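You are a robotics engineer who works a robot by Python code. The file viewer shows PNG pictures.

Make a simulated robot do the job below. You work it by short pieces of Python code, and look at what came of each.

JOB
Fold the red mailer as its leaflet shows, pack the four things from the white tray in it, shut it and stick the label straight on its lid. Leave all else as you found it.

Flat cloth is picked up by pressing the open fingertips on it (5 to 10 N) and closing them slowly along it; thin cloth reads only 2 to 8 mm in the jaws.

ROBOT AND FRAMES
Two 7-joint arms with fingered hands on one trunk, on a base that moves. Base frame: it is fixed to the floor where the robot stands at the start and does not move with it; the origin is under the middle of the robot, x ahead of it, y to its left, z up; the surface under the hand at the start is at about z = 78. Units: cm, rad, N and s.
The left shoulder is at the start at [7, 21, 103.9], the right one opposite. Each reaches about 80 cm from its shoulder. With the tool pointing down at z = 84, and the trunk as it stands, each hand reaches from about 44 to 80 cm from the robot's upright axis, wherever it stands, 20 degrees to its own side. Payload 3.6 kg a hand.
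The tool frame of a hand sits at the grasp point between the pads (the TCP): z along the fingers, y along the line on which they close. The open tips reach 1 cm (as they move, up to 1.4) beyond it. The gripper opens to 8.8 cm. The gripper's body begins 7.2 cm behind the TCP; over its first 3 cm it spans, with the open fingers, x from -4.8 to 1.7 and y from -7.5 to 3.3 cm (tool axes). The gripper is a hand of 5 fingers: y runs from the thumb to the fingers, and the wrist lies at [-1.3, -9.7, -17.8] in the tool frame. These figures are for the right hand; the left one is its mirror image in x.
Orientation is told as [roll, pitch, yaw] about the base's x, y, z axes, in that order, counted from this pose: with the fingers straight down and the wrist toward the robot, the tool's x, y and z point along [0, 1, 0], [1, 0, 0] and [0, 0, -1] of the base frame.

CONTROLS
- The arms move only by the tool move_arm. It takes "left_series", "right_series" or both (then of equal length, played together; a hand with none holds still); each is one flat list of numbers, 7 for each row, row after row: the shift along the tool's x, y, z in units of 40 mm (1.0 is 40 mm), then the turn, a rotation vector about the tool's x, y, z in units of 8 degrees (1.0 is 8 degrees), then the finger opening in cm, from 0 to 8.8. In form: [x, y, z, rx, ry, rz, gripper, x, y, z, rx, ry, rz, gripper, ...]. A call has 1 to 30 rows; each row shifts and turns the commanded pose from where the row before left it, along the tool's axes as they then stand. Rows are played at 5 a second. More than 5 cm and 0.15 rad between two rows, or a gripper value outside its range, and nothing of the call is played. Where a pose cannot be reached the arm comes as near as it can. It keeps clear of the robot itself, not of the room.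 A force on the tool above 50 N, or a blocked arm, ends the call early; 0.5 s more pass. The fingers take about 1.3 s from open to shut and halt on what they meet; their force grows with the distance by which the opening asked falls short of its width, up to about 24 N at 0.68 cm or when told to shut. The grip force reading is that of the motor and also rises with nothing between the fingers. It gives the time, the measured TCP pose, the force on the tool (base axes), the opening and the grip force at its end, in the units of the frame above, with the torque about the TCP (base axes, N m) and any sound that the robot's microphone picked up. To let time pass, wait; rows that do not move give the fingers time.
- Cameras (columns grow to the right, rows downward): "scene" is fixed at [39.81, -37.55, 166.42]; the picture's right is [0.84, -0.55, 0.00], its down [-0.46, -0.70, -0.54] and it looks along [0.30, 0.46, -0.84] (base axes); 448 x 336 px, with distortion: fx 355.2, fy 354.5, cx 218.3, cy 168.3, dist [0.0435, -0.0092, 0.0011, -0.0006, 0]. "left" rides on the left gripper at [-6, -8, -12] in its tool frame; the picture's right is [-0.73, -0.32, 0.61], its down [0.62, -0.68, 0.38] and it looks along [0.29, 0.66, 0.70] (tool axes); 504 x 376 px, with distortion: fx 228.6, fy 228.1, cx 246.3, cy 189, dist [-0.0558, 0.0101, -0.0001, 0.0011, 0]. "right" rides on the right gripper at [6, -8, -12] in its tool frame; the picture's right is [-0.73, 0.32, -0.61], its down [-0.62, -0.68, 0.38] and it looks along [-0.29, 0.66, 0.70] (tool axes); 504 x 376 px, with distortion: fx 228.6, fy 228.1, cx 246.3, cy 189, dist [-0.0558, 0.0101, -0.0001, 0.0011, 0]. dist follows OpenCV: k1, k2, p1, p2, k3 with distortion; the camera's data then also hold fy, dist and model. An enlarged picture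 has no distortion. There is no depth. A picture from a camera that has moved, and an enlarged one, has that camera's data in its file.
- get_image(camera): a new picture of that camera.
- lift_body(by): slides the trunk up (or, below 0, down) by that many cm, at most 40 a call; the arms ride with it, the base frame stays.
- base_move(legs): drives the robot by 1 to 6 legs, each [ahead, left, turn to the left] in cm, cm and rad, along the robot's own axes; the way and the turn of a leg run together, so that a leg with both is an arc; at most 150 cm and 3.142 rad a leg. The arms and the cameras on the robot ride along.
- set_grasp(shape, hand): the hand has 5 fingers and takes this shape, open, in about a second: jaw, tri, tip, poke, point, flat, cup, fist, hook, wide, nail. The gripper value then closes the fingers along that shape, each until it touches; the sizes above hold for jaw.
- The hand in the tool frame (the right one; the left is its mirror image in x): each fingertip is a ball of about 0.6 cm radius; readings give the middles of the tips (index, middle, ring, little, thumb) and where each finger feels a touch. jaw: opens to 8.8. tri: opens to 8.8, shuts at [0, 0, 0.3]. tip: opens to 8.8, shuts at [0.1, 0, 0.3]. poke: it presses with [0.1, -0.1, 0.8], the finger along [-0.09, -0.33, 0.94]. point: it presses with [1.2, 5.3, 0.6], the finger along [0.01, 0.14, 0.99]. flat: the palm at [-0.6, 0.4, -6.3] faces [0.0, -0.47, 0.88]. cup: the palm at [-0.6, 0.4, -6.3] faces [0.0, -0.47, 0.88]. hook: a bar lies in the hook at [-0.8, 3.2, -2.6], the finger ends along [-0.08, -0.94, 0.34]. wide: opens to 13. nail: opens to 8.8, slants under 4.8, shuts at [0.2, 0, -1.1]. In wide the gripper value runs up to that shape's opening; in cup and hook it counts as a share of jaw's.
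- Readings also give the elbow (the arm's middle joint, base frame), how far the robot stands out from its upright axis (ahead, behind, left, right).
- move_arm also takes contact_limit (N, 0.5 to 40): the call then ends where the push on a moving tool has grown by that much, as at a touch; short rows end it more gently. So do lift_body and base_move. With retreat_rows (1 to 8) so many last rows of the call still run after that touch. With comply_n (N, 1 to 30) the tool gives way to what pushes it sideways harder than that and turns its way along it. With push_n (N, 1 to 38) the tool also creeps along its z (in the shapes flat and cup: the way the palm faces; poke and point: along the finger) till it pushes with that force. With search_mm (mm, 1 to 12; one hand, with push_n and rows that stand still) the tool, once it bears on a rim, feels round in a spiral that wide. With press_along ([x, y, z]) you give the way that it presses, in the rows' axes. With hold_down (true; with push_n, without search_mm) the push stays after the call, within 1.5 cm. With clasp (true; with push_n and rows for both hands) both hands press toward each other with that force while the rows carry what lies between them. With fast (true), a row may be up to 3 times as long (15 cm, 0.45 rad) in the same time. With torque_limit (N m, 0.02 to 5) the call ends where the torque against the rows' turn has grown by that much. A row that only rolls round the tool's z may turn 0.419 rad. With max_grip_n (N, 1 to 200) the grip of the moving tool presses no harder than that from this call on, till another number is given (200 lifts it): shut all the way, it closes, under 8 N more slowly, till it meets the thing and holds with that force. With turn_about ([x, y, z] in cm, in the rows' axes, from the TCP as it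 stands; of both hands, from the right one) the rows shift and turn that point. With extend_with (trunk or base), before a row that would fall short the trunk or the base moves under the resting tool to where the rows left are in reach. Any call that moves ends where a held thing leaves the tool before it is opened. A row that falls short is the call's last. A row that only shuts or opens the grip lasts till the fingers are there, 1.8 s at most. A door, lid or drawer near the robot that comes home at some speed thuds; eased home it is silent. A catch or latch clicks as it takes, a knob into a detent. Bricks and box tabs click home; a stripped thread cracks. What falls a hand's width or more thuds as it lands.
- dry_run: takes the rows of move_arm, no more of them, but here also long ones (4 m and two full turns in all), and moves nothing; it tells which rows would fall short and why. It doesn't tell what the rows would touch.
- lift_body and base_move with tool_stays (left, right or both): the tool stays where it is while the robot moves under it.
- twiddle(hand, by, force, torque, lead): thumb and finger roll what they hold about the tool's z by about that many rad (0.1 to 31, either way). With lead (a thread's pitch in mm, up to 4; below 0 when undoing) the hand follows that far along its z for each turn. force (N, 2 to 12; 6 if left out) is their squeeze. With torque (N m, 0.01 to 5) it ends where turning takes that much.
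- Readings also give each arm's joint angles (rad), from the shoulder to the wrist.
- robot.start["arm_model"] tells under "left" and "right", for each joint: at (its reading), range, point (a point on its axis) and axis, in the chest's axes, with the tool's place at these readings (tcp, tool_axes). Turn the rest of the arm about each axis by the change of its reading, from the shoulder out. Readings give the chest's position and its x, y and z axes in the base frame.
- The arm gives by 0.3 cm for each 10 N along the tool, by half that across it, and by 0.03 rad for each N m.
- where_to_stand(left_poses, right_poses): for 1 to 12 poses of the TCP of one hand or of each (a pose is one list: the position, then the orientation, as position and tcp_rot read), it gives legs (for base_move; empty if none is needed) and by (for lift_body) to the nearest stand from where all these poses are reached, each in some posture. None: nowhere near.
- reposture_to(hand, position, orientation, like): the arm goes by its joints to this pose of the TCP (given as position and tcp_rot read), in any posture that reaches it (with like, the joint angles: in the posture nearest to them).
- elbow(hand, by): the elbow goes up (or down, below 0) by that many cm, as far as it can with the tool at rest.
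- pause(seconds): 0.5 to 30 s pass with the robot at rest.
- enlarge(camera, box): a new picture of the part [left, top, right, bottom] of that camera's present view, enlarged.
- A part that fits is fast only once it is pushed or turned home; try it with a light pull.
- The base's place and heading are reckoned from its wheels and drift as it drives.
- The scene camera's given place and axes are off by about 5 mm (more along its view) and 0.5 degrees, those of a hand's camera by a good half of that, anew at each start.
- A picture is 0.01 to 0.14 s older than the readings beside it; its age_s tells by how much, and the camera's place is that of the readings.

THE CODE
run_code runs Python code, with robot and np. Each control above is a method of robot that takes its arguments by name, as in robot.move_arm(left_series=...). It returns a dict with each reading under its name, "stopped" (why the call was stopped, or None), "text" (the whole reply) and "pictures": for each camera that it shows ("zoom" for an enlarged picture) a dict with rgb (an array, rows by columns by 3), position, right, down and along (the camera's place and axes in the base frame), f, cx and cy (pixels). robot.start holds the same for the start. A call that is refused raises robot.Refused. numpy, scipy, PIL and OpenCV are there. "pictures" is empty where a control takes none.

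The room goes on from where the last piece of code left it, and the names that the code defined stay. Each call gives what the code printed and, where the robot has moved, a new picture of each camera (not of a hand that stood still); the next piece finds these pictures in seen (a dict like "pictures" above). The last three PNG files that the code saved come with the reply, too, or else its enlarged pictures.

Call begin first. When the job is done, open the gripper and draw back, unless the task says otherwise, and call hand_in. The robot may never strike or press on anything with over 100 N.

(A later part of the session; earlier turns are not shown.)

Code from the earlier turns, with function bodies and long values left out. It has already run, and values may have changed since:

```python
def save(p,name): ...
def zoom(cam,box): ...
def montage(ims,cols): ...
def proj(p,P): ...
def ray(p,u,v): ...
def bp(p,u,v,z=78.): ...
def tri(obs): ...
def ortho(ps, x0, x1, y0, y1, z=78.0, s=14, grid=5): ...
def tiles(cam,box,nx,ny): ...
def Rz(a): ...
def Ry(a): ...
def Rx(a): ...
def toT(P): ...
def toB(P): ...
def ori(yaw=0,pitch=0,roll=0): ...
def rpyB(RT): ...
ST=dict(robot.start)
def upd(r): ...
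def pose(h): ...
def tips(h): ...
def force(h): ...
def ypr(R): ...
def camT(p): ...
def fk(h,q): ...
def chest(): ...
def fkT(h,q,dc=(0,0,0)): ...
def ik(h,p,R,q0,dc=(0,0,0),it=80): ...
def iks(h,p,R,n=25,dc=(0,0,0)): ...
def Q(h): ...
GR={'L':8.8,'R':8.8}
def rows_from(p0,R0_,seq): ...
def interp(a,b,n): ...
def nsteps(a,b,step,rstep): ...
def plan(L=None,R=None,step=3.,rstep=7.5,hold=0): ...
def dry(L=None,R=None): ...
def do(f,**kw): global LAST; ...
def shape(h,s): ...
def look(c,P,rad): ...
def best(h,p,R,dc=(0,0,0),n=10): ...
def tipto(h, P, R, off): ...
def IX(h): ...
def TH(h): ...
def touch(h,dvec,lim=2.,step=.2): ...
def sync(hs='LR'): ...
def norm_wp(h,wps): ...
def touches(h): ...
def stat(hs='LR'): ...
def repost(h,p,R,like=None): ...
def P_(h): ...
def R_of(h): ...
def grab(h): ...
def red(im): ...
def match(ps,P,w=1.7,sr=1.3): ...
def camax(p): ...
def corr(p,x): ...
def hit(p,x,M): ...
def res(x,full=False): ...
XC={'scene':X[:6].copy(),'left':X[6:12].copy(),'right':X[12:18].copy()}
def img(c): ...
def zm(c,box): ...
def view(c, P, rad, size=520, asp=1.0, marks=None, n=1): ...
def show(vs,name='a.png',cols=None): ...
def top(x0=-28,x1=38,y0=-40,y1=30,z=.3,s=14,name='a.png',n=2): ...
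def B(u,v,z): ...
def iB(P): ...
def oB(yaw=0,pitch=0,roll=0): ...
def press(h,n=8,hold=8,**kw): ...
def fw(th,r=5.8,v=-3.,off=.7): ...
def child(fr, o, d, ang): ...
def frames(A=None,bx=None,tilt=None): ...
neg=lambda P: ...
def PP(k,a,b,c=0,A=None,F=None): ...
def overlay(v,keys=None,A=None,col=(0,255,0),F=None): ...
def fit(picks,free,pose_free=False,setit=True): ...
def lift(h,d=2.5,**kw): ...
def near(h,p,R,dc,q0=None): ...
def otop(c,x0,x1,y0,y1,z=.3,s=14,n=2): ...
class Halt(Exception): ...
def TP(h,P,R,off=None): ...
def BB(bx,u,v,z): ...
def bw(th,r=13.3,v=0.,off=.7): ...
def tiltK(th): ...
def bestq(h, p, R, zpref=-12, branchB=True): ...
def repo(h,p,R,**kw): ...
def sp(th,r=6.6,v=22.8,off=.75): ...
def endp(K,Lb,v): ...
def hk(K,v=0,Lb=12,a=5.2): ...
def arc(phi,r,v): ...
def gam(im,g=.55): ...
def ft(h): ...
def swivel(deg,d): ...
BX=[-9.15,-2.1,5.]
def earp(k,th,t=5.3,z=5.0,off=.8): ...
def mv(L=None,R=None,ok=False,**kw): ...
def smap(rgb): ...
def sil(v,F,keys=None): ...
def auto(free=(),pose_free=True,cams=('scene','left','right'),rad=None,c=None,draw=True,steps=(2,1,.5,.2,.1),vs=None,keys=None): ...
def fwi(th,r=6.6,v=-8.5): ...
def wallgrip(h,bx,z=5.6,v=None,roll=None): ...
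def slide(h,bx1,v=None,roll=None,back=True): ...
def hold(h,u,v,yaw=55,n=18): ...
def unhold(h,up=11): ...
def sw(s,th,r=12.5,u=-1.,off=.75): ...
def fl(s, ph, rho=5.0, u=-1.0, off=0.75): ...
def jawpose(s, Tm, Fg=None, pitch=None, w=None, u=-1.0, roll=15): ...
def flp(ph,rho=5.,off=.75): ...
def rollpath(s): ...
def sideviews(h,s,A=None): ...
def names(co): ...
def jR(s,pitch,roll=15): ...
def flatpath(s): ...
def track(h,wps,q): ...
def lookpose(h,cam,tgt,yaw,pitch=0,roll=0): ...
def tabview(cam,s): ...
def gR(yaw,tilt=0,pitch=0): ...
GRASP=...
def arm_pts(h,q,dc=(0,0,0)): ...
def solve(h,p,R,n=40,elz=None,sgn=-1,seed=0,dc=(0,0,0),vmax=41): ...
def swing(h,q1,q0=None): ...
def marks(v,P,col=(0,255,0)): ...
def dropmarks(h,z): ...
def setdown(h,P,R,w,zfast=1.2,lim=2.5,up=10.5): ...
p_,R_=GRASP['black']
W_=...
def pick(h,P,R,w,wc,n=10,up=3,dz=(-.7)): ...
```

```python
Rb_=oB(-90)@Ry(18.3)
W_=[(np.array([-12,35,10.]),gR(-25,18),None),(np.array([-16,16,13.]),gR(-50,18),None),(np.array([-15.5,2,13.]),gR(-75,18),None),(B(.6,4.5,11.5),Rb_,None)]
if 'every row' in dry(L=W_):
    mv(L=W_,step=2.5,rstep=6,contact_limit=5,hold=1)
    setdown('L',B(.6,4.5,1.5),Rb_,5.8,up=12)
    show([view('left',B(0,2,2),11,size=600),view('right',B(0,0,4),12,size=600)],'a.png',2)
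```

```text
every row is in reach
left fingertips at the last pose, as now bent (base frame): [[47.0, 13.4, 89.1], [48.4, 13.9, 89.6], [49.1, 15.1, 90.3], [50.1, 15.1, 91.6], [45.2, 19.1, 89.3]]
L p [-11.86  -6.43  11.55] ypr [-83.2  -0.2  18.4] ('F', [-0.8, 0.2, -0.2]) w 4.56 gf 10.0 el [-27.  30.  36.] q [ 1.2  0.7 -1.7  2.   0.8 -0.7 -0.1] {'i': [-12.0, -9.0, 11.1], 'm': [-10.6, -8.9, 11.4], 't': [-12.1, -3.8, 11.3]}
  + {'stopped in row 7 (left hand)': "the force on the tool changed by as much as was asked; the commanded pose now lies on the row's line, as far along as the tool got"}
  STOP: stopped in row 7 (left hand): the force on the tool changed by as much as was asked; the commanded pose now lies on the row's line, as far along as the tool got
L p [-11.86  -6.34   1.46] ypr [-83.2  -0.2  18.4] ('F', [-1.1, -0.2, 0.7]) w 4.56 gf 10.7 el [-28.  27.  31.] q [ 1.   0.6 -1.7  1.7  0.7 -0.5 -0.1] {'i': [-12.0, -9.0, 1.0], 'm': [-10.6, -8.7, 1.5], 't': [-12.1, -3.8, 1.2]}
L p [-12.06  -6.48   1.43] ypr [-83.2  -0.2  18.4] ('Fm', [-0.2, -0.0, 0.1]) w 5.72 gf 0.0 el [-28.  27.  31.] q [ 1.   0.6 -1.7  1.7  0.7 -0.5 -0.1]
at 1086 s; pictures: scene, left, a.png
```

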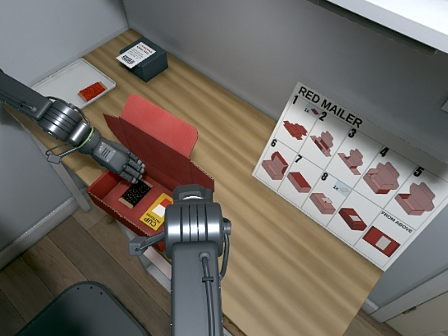

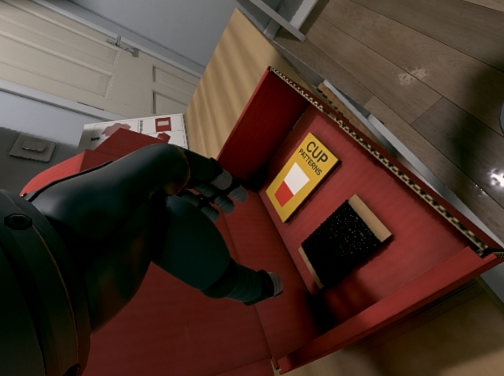

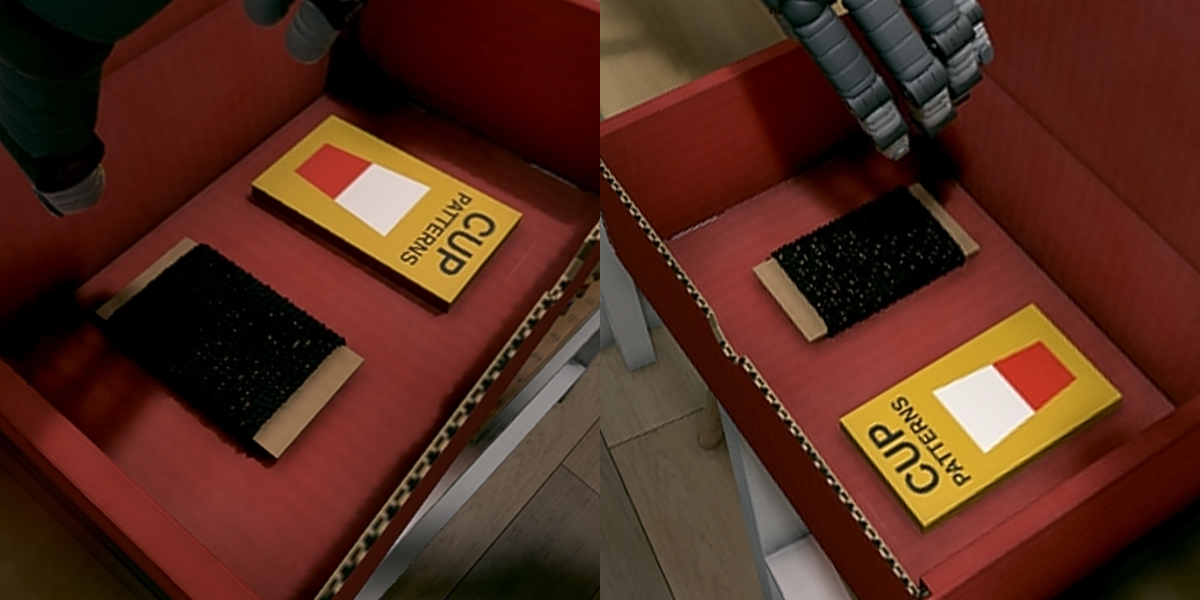

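```python
def boxtop(cam,z=1.,s=30,n=1):
    p=img(cam); c=B(0,0,z); 
    g=np.array([B(x,y,z) for x in np.linspace(-9,9,8) for y in np.linspace(-13,13,8)]); H,W=p['rgb'].shape[:2]
    uv=np.clip(proj(p,g),0,[W,H]); l,t=uv.min(0); r_,b=uv.max(0)
    ps=[p]+[corr(camT(t_),XC[cam]) for t_ in tiles(cam,[l,t,r_,b],n,n)]
    Rb=Rz(BX[2]); O=np.array([BX[0],BX[1],0])
    ps=[{**q,'position':Rb.T@(q['position']-O),'right':Rb.T@q['right'],'down':Rb.T@q['down'],'along':Rb.T@q['along']} for q in ps]
    return ortho(ps,-10,10,-14,14,z=z,s=s,grid=2)
o1_=boxtop('left',1.0); save(gam(o1_,.7),'b.png')
p_,R_=np.array([-9.35,35.6,1.5]),gR(0,18)
W_=[(np.array([-15.5,2,13.]),gR(-72,18),7.),(np.array([-16,16,12.]),gR(-40,18),7.),(np.array([-12,30,8.]),gR(-10,18),7.),(p_+[0,0,4],R_,7.)]
if 'every row' in dry(L=W_):
    mv(L=W_,step=2.5,rstep=6,contact_limit=5,hold=2)
    print(np.round(tips('L'),2))
    show([marks(view('left',p_,7,size=600),dropmarks('L',1.3)),marks(view('scene',p_+[0,0,2],8,size=600),dropmarks('L',1.3))],'a.png',2)
```

```text
every row is in reach
left fingertips at the last pose, as now bent (base frame): [[41.3, 58.0, 83.2], [41.0, 59.3, 83.6], [40.6, 60.5, 84.4], [40.6, 61.4, 85.8], [34.3, 56.6, 83.5]]
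L p [-9.36 35.53  5.87] ypr [-0.1  0.2 17.9] ('Fm', [0.1, 0.2, -0.2]) w 6.95 gf 0.1 el [-42.  40.  40.] q [ 0.9  1.3 -1.5  1.7  0.4 -0.7  1. ] 
[[ -5.22  35.13   5.4 ]
 [ -5.24  36.55   5.9 ]
 [ -5.3   37.72   6.62]
 [ -5.25  38.59   8.27]
 [-13.52  35.57   5.71]]
at 1105 s; pictures: scene, left, b.png, a.png
```

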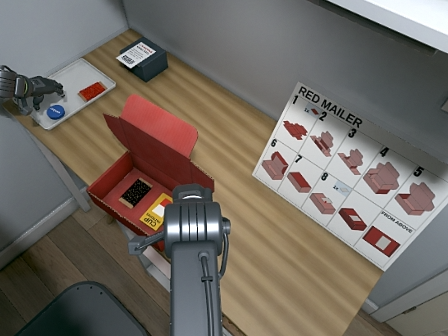

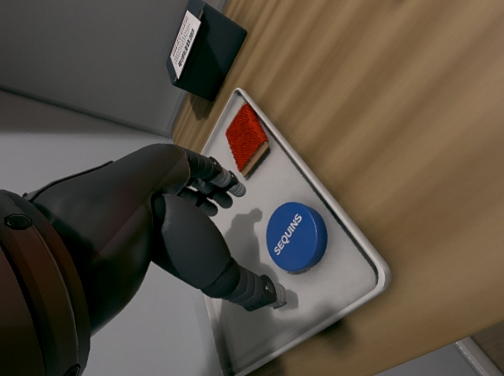

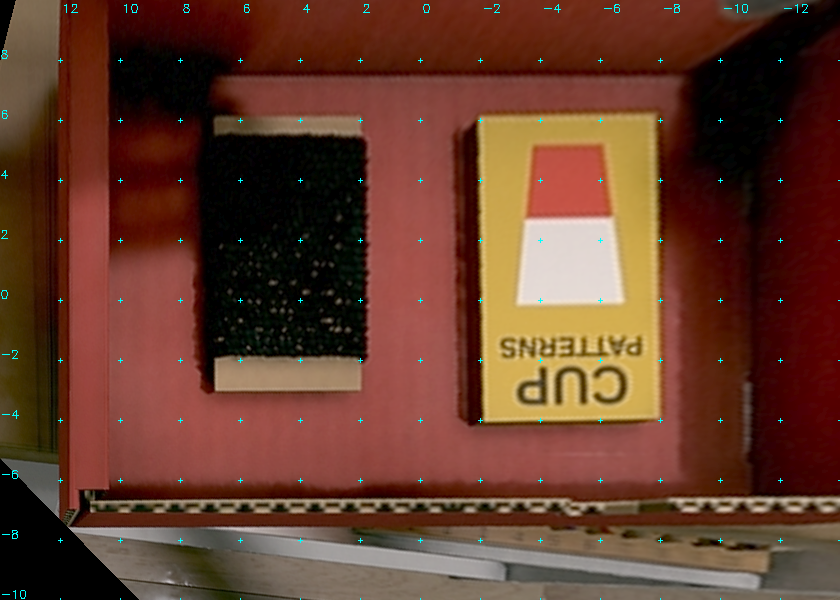

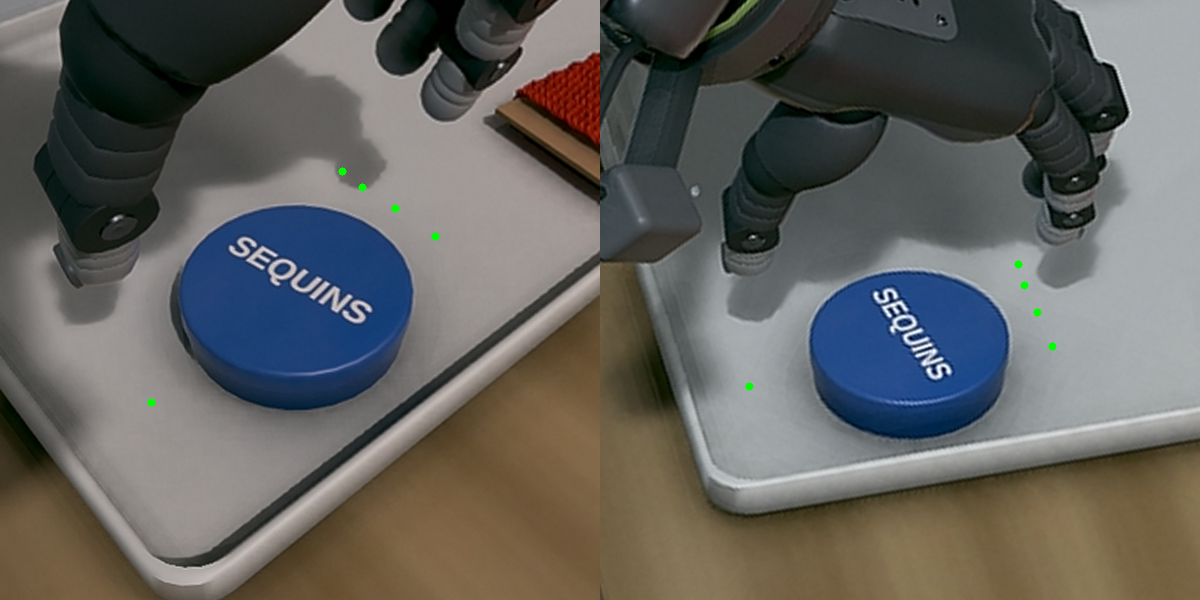

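```python
pick('L',p_+[0.1,.15,0],R_,7.,4.2)
assert ST['left_width']>4.7 and ST['left_finger_force']>5
Rb_=oB(-90)@Ry(18.)
W_=[(np.array([-12,28,10.]),gR(-15,18),None),(np.array([-16,14,13.]),gR(-50,18),None),(np.array([-15.5,0,13.]),gR(-75,18),None),(B(2.9,-4.8,11.5),Rb_,None)]
if 'every row' in dry(L=W_):
    mv(L=W_,step=2.5,rstep=6,contact_limit=5,hold=1)
    setdown('L',B(3.1,-4.8,2.2),Rb_,6.4,up=12)
    show([view('left',B(0,-2,2),11,size=600),view('right',B(0,0,4),12,size=600)],'a.png',2)
    save(gam(boxtop('left',1.5),.7),'b.png')
```

```text
+ {'stopped in row 8 (left hand)': "the force on the tool changed by as much as was asked; the commanded pose now lies on the row's line, as far along as the tool got"}
  STOP: stopped in row 8 (left hand): the force on the tool changed by as much as was asked; the commanded pose now lies on the row's line, as far along as the tool got
L p [-9.39 35.9   1.46] ypr [-0.1  0.2 17.9] ('F', [0.2, 0.4, -0.7]) w 6.95 gf 0.0 el [-40.  39.  37.] q [ 0.8  1.2 -1.5  1.6  0.3 -0.6  1.1] 
L p [-9.32 35.67  1.55] ypr [-0.1  0.2 17.9] ('Fm', [0.1, 0.1, 0.8]) w 4.63 gf 9.8 el [-40.  39.  38.] q [ 0.8  1.2 -1.5  1.6  0.3 -0.6  1.1] {'i': [-6.5, 35.4, 1.0], 'm': [-6.8, 36.5, 1.5], 't': [-12.0, 35.8, 1.3]}
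L p [-9.22 35.87  4.51] ypr [-0.1  0.2 17.9] ('F', [0.5, 0.1, 0.9]) w 4.63 gf 10.3 el [-41.  40.  39.] q [ 0.8  1.3 -1.5  1.7  0.3 -0.7  1. ] {'i': [-6.4, 35.5, 4.1], 'm': [-6.7, 36.7, 4.5], 't': [-11.8, 36.0, 4.2]}
Traceback (most recent call last):
  File "code157", line 2, in <module>
    assert ST['left_width']>4.7 and ST['left_finger_force']>5
           ^^^^^^^^^^^^^^^^^^^^^^^^^^^^^^^^^^^^^^^^^^^^^^^^^^
AssertionError
at 1112 s; pictures: scene, left
```

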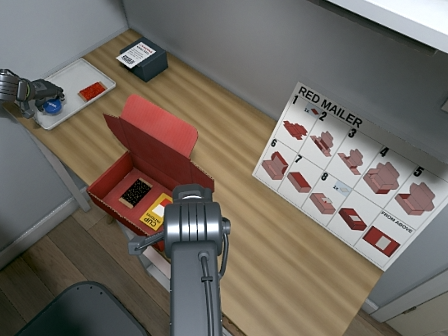

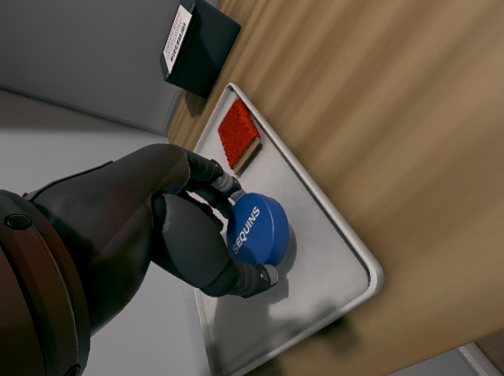

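```python
mv(L=(None,None,3.5),hold=2)
v0_=view('left',P_('L'),6,size=600)
Rb_=oB(-90)@Ry(18.)
W_=[(np.array([-12,28,10.]),gR(-15,18),None),(np.array([-16,14,13.]),gR(-50,18),None),(np.array([-15.5,0,13.]),gR(-75,18),None),(B(2.9,-4.8,11.5),Rb_,None)]
if 'every row' in dry(L=W_):
    mv(L=W_,step=2.5,rstep=6,contact_limit=5,hold=1)
    setdown('L',B(3.1,-4.8,2.2),Rb_,6.4,up=12)
    show([v0_,view('left',B(0,-2,2),11,size=600),view('right',B(0,0,4),12,size=600)],'a.png',3)
    save(gam(boxtop('left',1.5),.7),'b.png')
```

```text
L p [-9.22 35.87  4.5 ] ypr [-0.1  0.2 17.9] ('Fm', [-0.1, -0.3, -0.3]) w 4.63 gf 10.5 el [-41.  40.  39.] q [ 0.8  1.3 -1.5  1.7  0.3 -0.7  1. ] {'i': [-6.4, 35.5, 4.0], 'm': [-6.7, 36.8, 4.5], 't': [-11.8, 36.0, 4.2]}
every row is in reach
left fingertips at the last pose, as now bent (base frame): [[52.6, 5.2, 88.9], [53.8, 5.9, 89.4], [54.7, 6.8, 90.1], [55.5, 6.9, 91.5], [50.7, 11.0, 89.2]]
L p [ -8.9  -15.62  11.43] ypr [-83.6   0.1  18.1] ('F', [0.1, 0.2, -0.5]) w 4.58 gf 9.7 el [-23.  21.  34.] q [ 1.1  0.4 -1.6  1.8  0.8 -0.8 -0. ] {'i': [-9.0, -18.4, 11.0], 'm': [-7.8, -18.0, 11.4], 't': [-9.2, -13.1, 11.1]}
  + {'stopped in row 6 (left hand)': "the force on the tool changed by as much as was asked; the commanded pose now lies on the row's line, as far along as the tool got"}
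  STOP: stopped in row 6 (left hand): the force on the tool changed by as much as was asked; the commanded pose now lies on the row's line, as far along as the tool got
L p [ -8.6  -15.47   2.29] ypr [-83.6   0.2  18.2] ('F', [0.1, -0.0, 0.5]) w 4.63 gf 9.8 el [-24.  19.  30.] q [ 1.   0.3 -1.7  1.5  0.8 -0.6 -0.1] {'i': [-8.7, -18.2, 1.8], 'm': [-7.5, -17.8, 2.2], 't': [-8.9, -12.9, 2.0]}
L p [ -8.63 -15.46   2.27] ypr [-83.6   0.1  18. ] ('Fm', [-0.2, 0.0, 0.1]) w 6.55 gf 0.1 el [-24.  19.  30.] q [ 1.   0.3 -1.7  1.5  0.8 -0.6 -0.1]
at 1149 s; pictures: scene, left, a.png, b.png
```

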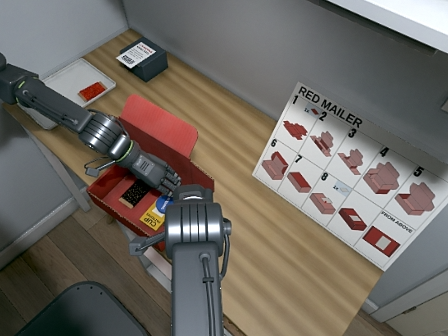

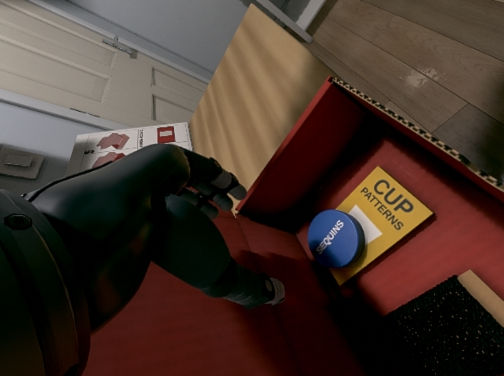

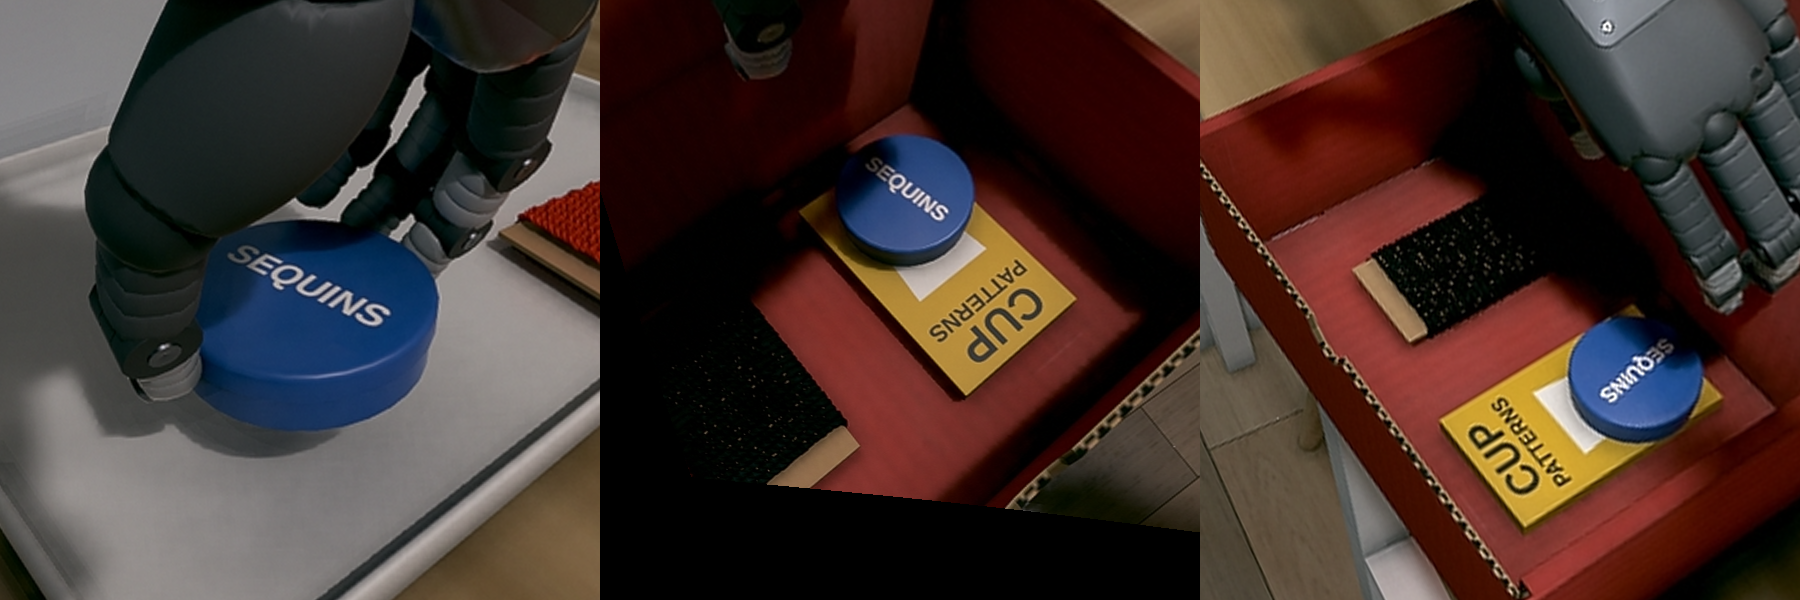

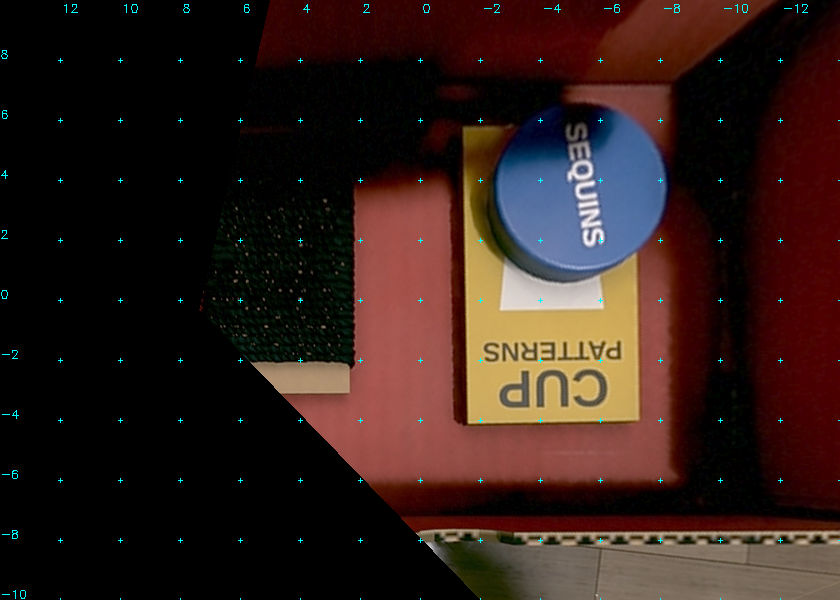

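```python
p_,R_=np.array([4.6,35.0,1.]),gR(-6,0)
W_=[(np.array([-15.5,0,13.]),gR(-75,18),7.),(np.array([-16,14,12.]),gR(-45,10),7.),(np.array([-7,29,11.]),gR(-12,0),7.)]
mv(L=W_,step=2.5,rstep=6,contact_limit=5)
do(robot.lift_body,by=-5,tool_stays='left'); sync('LR')
shape('L','wide')
W_=[(p_+[0,0,4.5],R_,10.8)]
if 'every row' in dry(L=W_+[(p_,R_,10.8)]):
    mv(L=W_,step=2,rstep=6,contact_limit=5,hold=3)
    print(np.round(tips('L'),2))
    show([marks(view('left',p_,8,size=600),dropmarks('L',.9)),marks(view('scene',p_+[0,0,2],8,size=600),dropmarks('L',.9))],'a.png',2)
```

```text
L p [-7.05 29.21 11.08] ypr [-11.8   0.2   0. ] ('F', [-0.3, 0.6, 0.3]) w 7.06 gf 0.0 el [-42.  40.  42.] q [ 1.   1.4 -1.5  1.8  1.1 -0.5  0.4] 
every row is in reach
left fingertips at the last pose, as now bent (base frame): [[58.5, 61.1, 80.1], [58.3, 62.6, 80.0], [58.0, 63.8, 80.3], [57.0, 65.2, 81.7], [44.6, 59.4, 80.1]]
L p [ 4.47 34.93  5.48] ypr [-6.4  0.1 -0.1] ('Fm', [0.5, -0.0, -0.1]) w 10.78 gf 0.0 el [-33.  36.  33.] q [ 1.1  1.  -1.4  1.1  1.5 -0.6 -0.1] 
[[10.28 33.8   5.85]
 [10.54 35.19  5.83]
 [10.8  36.56  6.12]
 [10.42 37.87  7.74]
 [-1.45 35.58  5.9 ]]
at 1178 s; pictures: scene, right, left, a.png
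```

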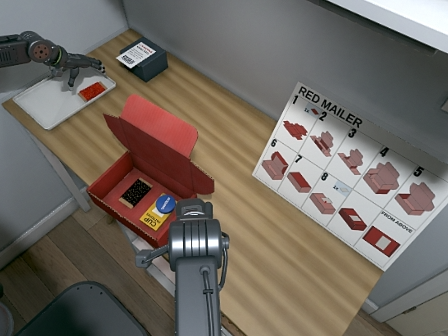

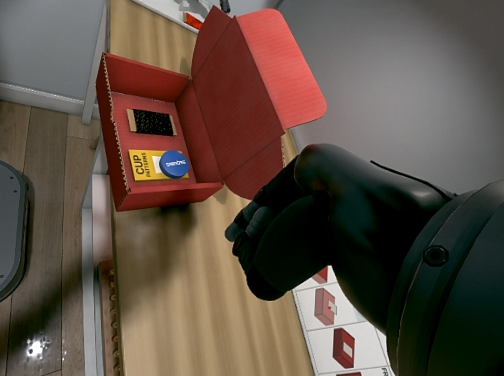

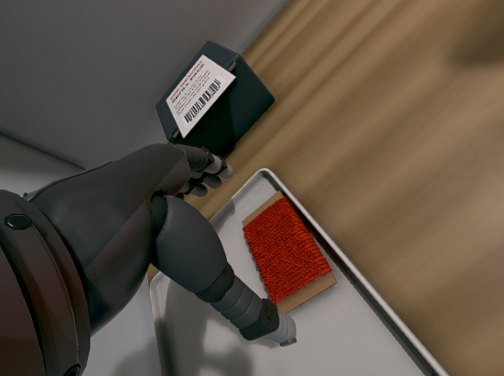

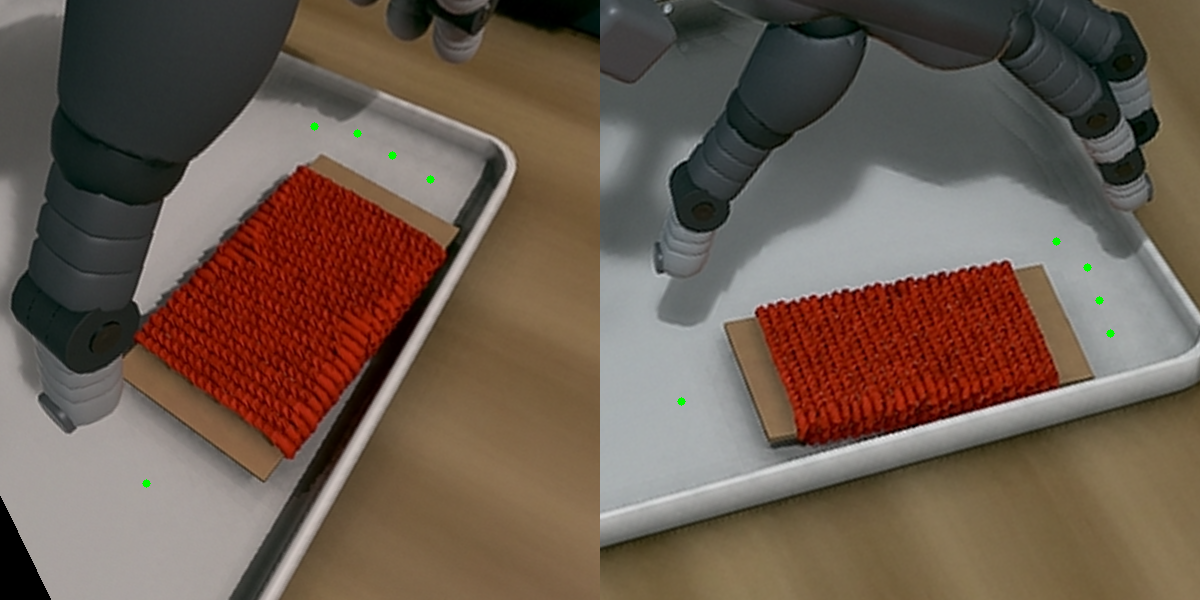

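```python
p_=np.array([4.65,34.9,0.])
mv(L=(p_+[0,0,2.6],R_,10.3),step=1,contact_limit=3,hold=2,quiet=True)
print(np.round(tips('L'),2))
mv(L=(p_+[0,0,.3],R_,10.3),step=.25,contact_limit=2.5,ok=True,hold=1)
print(np.round(tips('L'),2))
sync('L'); z_=P_('L')[2]
mv(L=[(np.r_[P_('L')[:2],z_+.15],None,9.4),(np.r_[P_('L')[:2],z_+.3],None,8.0)],step=.05,hold=5,max_grip_n=9)
print(np.round(tips('L'),2))
show([view('left',P_('L'),8,size=600),view('scene',P_('L')+[0,0,1],8,size=600)],'a.png',2)
```

```text
[[10.17 33.74  2.78]
 [10.41 35.17  2.58]
 [10.47 36.54  2.88]
 [10.43 37.91  4.69]
 [-1.1  35.5   2.88]]
  + {'stopped in row 10 (left hand)': "the force on the tool changed by as much as was asked; the commanded pose now lies on the row's line, as far along as the tool got"}
  STOP: stopped in row 10 (left hand): the force on the tool changed by as much as was asked; the commanded pose now lies on the row's line, as far along as the tool got
L p [ 4.7  34.81  0.95] ypr [-6.5 -0.2 -0. ] ('F', [-0.1, 0.2, 0.0]) w 10.21 gf 0.0 el [-32.  34.  31.] q [ 1.   0.9 -1.4  0.9  1.6 -0.5 -0.2] {'m': [10.7, 34.9, 0.4]}
[[10.35 33.66  1.23]
 [10.57 34.99  1.09]
 [10.66 36.47  1.33]
 [10.61 37.83  3.14]
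 [-1.02 35.46  1.2 ]]
L p [ 4.66 34.68  1.22] ypr [-6.4 -0.2 -0.1] ('Fm', [0.7, 0.1, 3.4]) w 8.64 gf 8.2 el [-32.  34.  31.] q [ 1.   0.9 -1.4  0.9  1.6 -0.5 -0.2] {'i': [9.0, 33.7, 0.9], 'm': [9.2, 35.1, 0.9], 'r': [9.3, 36.5, 1.0], 't': [0.2, 35.2, 1.0]}
[[ 9.33 33.61  0.97]
 [ 9.64 35.02  0.94]
 [ 9.73 36.47  1.16]
 [ 9.23 37.84  2.55]
 [-0.25 35.24  1.03]]
at 1185 s; pictures: scene, left, a.png
```

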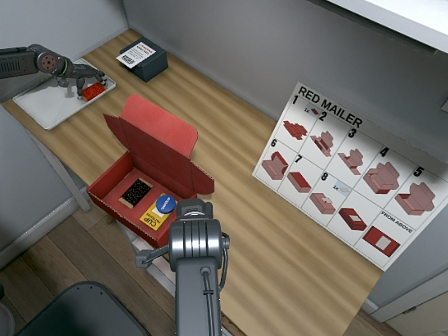

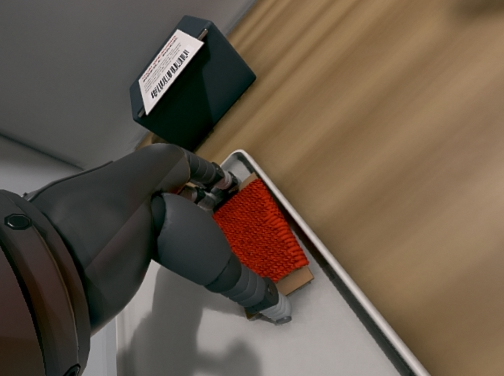

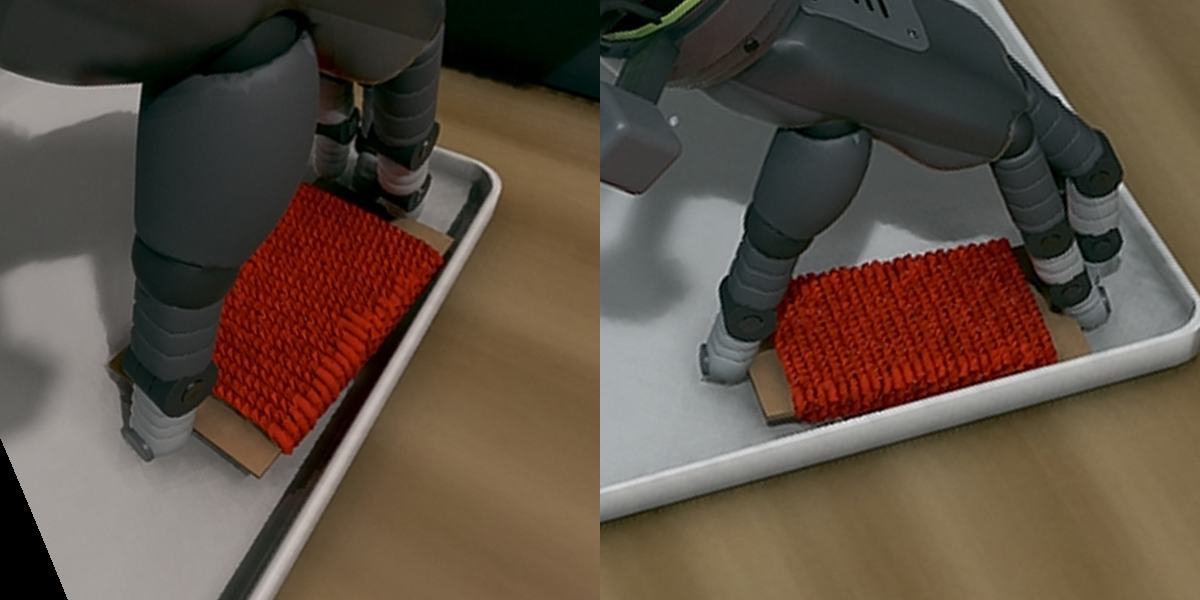

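```python
sync('L'); GR['L']=7.6
r_=mv(L=(P_('L')+[0,.3,1.6],None,None),step=.3,hold=3,ok=True)
print(np.round(tips('L'),2))
show([view('left',P_('L'),8,size=600),view('scene',P_('L')+[0,0,1],8,size=600)],'a.png',2)
```

```text
L p [ 4.7  35.02  2.81] ypr [-6.4  0.1 -0.1] ('Fm', [-0.0, 0.2, 0.1]) w 7.92 gf 9.2 el [-32.  35.  32.] q [ 1.   1.  -1.4  1.   1.6 -0.6 -0.2] {'i': [8.4, 34.1, 2.3], 'm': [8.6, 35.5, 2.4], 't': [0.9, 35.4, 2.4]}
[[ 8.65 34.05  2.28]
 [ 9.07 35.5   2.52]
 [ 9.37 36.82  2.83]
 [ 9.13 38.14  3.96]
 [ 0.39 35.5   2.51]]
at 1188 s; pictures: scene, left, a.png
```

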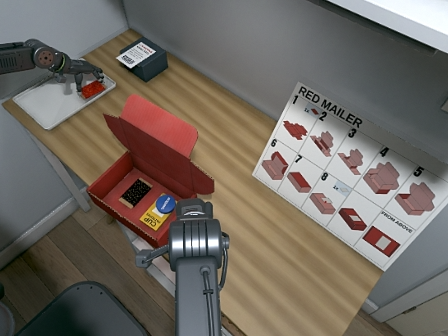

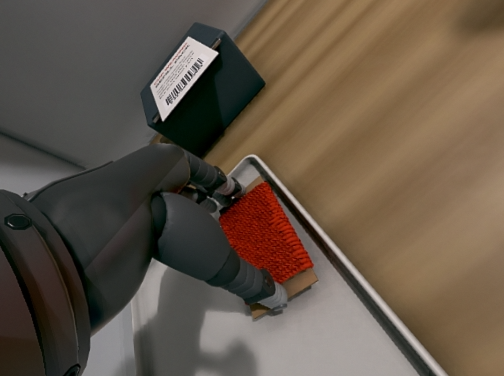

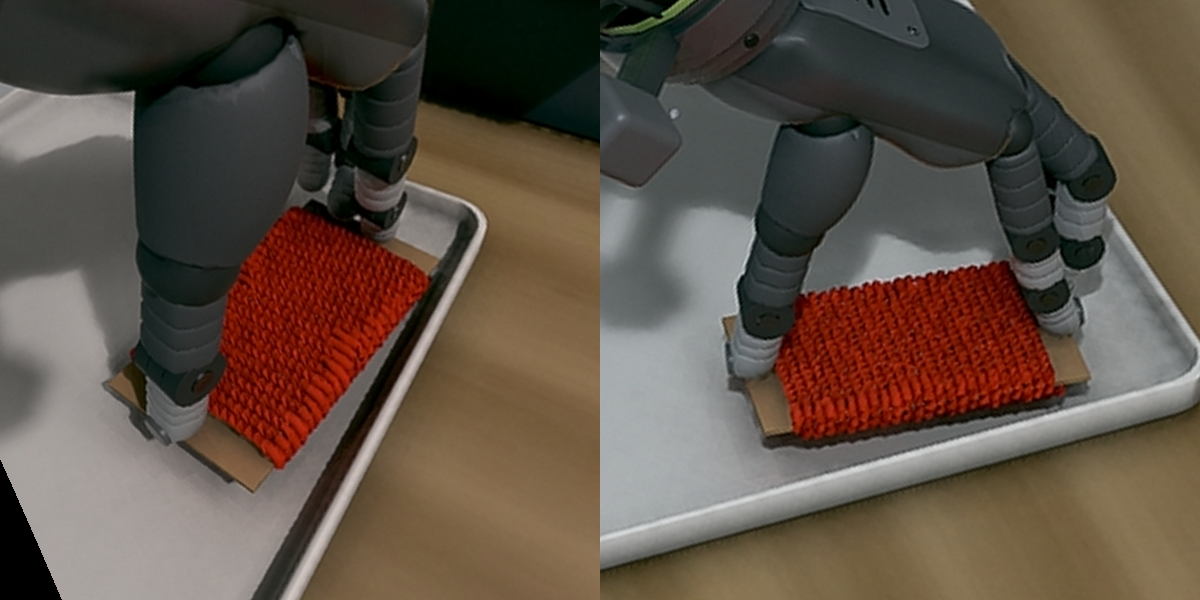

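```python
W_=[(np.array([1,37.5,2.6]),gR(-20),None),(np.array([-3,38.3,2.6]),gR(-42),None)]
if 'every row' in dry(L=W_):
    mv(L=W_,step=.7,rstep=3,contact_limit=4,hold=1)
    mv(L=(np.array([-3,38.3,1.]),None,None),step=.25,contact_limit=2,ok=True,hold=1)
    sync('L'); mv(L=(None,None,9.6),hold=4)
    mv(L=[(P_('L')+[0,0,3],None,None),(np.array([-6,38,7.]),gR(0),None)],step=1.2,rstep=5,contact_limit=4)
    shape('L','jaw'); sync('L')
    save(otop('left',-17,15,29,53,z=1.2,s=30),'b.png')
```

```text
every row is in reach
left fingertips at the last pose, as now bent (base frame): [[46.7, 59.6, 80.1], [47.5, 60.7, 80.3], [48.2, 62.0, 80.6], [48.5, 63.3, 81.8], [39.5, 63.7, 80.3]]
L p [-2.97 38.4   2.55] ypr [-41.7  -0.1   0. ] ('F', [-0.4, -0.5, 0.3]) w 7.75 gf 8.4 el [-35.  36.  31.] q [ 0.8  1.  -1.1  0.9  2.1 -0.9 -1.3] {'i': [-0.5, 35.4, 2.0], 'm': [0.5, 36.5, 2.0], 't': [-5.9, 41.1, 2.1]}
  LEFT REACH [59.8, 26.7, 61.3, 58.2]
  + {'stopped in row 5 (left hand)': "the force on the tool changed by as much as was asked; the commanded pose now lies on the row's line, as far along as the tool got"}
  STOP: stopped in row 5 (left hand): the force on the tool changed by as much as was asked; the commanded pose now lies on the row's line, as far along as the tool got
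L p [-2.88 38.39  2.12] ypr [-41.7  -0.1   0. ] ('F', [1.1, 0.1, 0.4]) w 7.91 gf 8.9 el [-35.  36.  30.] q [ 0.8  1.  -1.1  0.9  2.1 -0.9 -1.3] {'i': [-0.4, 35.6, 1.6], 'm': [0.5, 36.6, 1.6], 'r': [1.5, 37.5, 1.6], 't': [-5.9, 40.9, 1.7]}
  LEFT REACH [59.8, 26.7, 61.3, 58.2]
L p [-2.95 38.41  2.19] ypr [-41.7  -0.1  -0.1] ('Fm', [-0.0, 0.1, 0.1]) w 9.38 gf 0.2 el [-35.  36.  30.] q [ 0.8  1.  -1.1  0.9  2.1 -0.9 -1.3] 
  LEFT REACH [60.6, 26.7, 61.3, 58.2]
L p [-5.99 37.97  6.91] ypr [-0.3  0.1  0. ] ('F', [-0.6, -0.9, 0.7]) w 9.38 gf 0.0 el [-43.  41.  36.] q [ 0.8  1.4 -1.2  1.6  1.2 -0.5  0.3]
at 1201 s; pictures: scene, left, b.png
```

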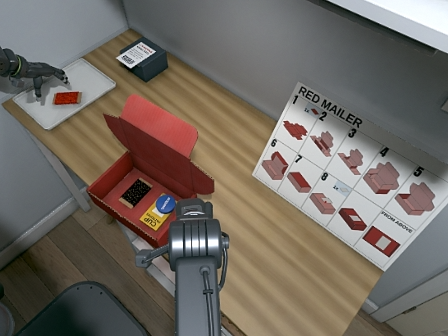

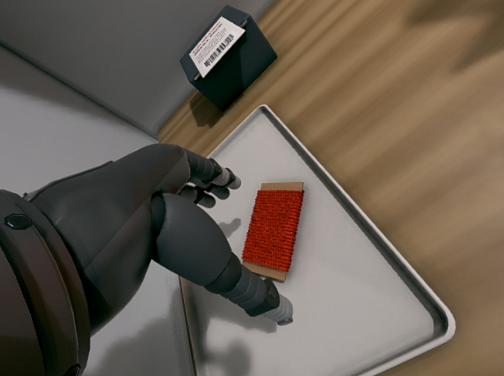

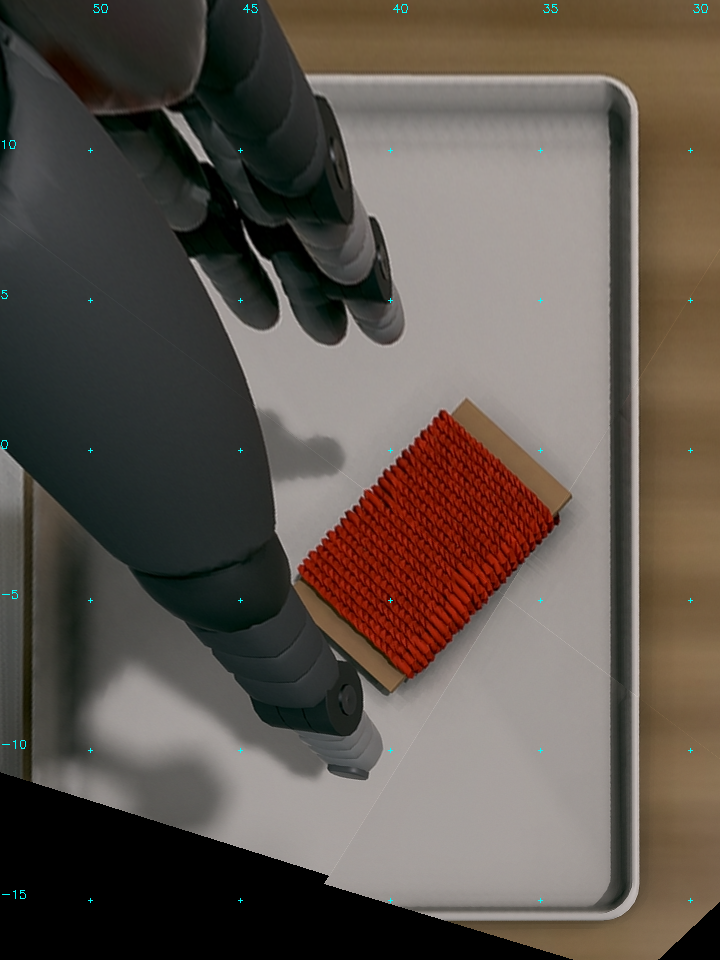

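```python
p_,R_=np.array([-3.0,38.6,1.4]),gR(47.5,5)
W_=[(p_+[0,0,4],R_,6.6)]
if 'every row' in dry(L=W_+[(p_,R_,6.6)]):
    mv(L=W_,step=2,rstep=6,contact_limit=5,hold=2)
    v0_=marks(view('left',p_,7,size=600),dropmarks('L',1.0))
    pick('L',p_,R_,6.6,3.6)
    show([v0_,view('left',P_('L'),8,size=600),view('scene',P_('L')+[0,0,1],8,size=600)],'a.png',3)
```

```text
every row is in reach
left fingertips at the last pose, as now bent (base frame): [[45.7, 66.3, 79.2], [44.5, 67.0, 79.3], [43.3, 67.6, 79.7], [42.2, 67.9, 81.4], [40.8, 57.6, 79.4]]
L p [-3.07 38.64  5.44] ypr [47.7  0.3  4.9] ('Fm', [-0.3, 0.5, 0.0]) w 6.74 gf 0.0 el [-37.  38.  32.] q [ 0.9  1.1 -1.2  1.5  0.6 -1.2  1.4] 
  + {'stopped in row 8 (left hand)': "the force on the tool changed by as much as was asked; the commanded pose now lies on the row's line, as far along as the tool got"}
  STOP: stopped in row 8 (left hand): the force on the tool changed by as much as was asked; the commanded pose now lies on the row's line, as far along as the tool got
L p [-3.19 38.67  1.33] ypr [47.7  0.1  4.8] ('F', [0.2, -0.1, 1.1]) w 6.7 gf 0.0 el [-36.  37.  30.] q [ 0.8  1.1 -1.2  1.4  0.6 -1.1  1.4] {'i': [0.1, 41.3, 0.3]}
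L p [-3.25 38.63  1.48] ypr [47.8  0.3  4.9] ('Fm', [-0.0, -0.3, 0.1]) w 4.59 gf 9.5 el [-36.  37.  31.] q [ 0.8  1.1 -1.2  1.4  0.6 -1.1  1.4] {'i': [-1.2, 40.0, 1.1], 'm': [-2.3, 41.1, 1.3], 'r': [-3.4, 41.9, 1.6], 't': [-5.2, 36.6, 1.2]}
L p [-3.21 38.68  4.41] ypr [47.8  0.2  4.9] ('F', [0.1, 0.7, 0.0]) w 4.59 gf 9.7 el [-37.  38.  31.] q [ 0.8  1.1 -1.1  1.5  0.6 -1.2  1.4] {'i': [-1.1, 40.0, 4.1], 'm': [-2.3, 41.1, 4.2], 'r': [-3.4, 42.0, 4.5], 't': [-5.1, 36.6, 4.1]}
at 1212 s; pictures: scene, left, a.png
```

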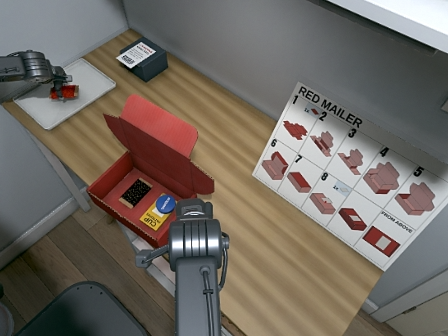

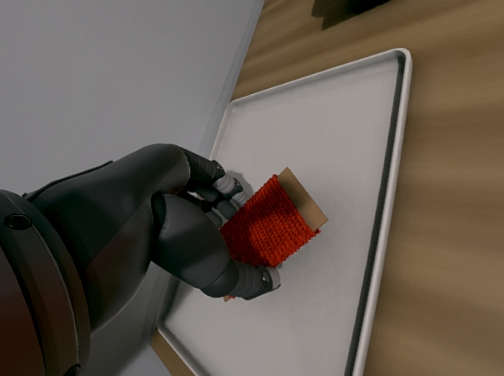

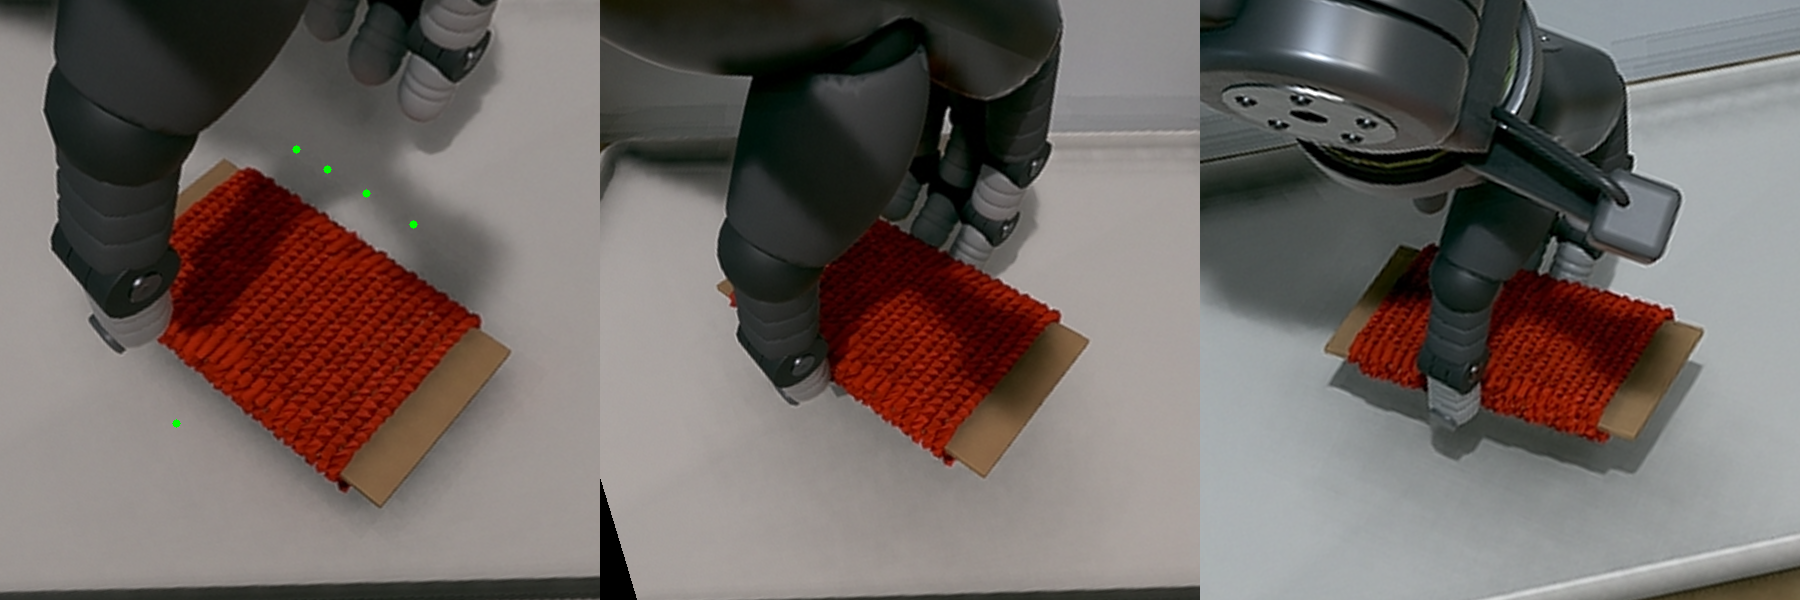

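```python
do(robot.lift_body,by=6); sync('LR')
Rb_=oB(-90)@Ry(5.)
W_=[(np.array([-11,27,13.]),gR(5,5),None),(np.array([-17,14,13.]),gR(-40,5),None),(np.array([-16,2,13.]),gR(-72,5),None),(B(1.0,4.45,11.5),Rb_,None)]
if 'every row' in dry(L=W_):
    mv(L=W_,step=2.5,rstep=6,contact_limit=5,hold=1)
    setdown('L',B(1.1,4.45,2.7),Rb_,5.9,up=13)
    show([view('left',B(0,2,2),11,size=600),view('right',B(0,0,4),12,size=600)],'a.png',2)
```

```text
every row is in reach
left fingertips at the last pose, as now bent (base frame): [[47.2, 13.5, 89.0], [48.5, 14.0, 89.2], [49.8, 14.5, 89.6], [50.7, 15.3, 90.8], [45.4, 19.3, 89.1]]
L p [-11.62  -6.44  11.24] ypr [-83.2   0.2   5.4] ('F', [-0.2, -1.4, 0.1]) w 4.72 gf 10.2 el [-27.  29.  34.] q [ 1.   0.7 -1.5  1.8  1.2 -0.8 -0.4] {'i': [-11.8, -8.9, 10.8], 'm': [-10.4, -8.7, 11.0], 'r': [-9.2, -8.4, 11.4], 't': [-11.9, -3.7, 11.0]}
  + {'stopped in row 8 (left hand)': "the force on the tool changed by as much as was asked; the commanded pose now lies on the row's line, as far along as the tool got"}
  STOP: stopped in row 8 (left hand): the force on the tool changed by as much as was asked; the commanded pose now lies on the row's line, as far along as the tool got
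L p [-11.46  -6.43   2.5 ] ypr [-83.2   0.4   5.3] ('F', [-0.1, -0.9, -0.2]) w 4.66 gf 10.0 el [-28.  26.  31.] q [ 0.9  0.6 -1.5  1.6  1.2 -0.6 -0.5] {'i': [-11.6, -8.8, 2.1], 'm': [-10.3, -8.7, 2.3], 'r': [-8.9, -8.5, 2.8], 't': [-11.8, -3.6, 2.3]}
L p [-11.53  -6.48   2.57] ypr [-83.2   0.3   5.3] ('Fm', [0.1, -0.2, 0.1]) w 5.96 gf 0.0 el [-28.  26.  31.] q [ 0.9  0.6 -1.5  1.6  1.2 -0.6 -0.5]
at 1247 s; pictures: scene, right, left, a.png
```

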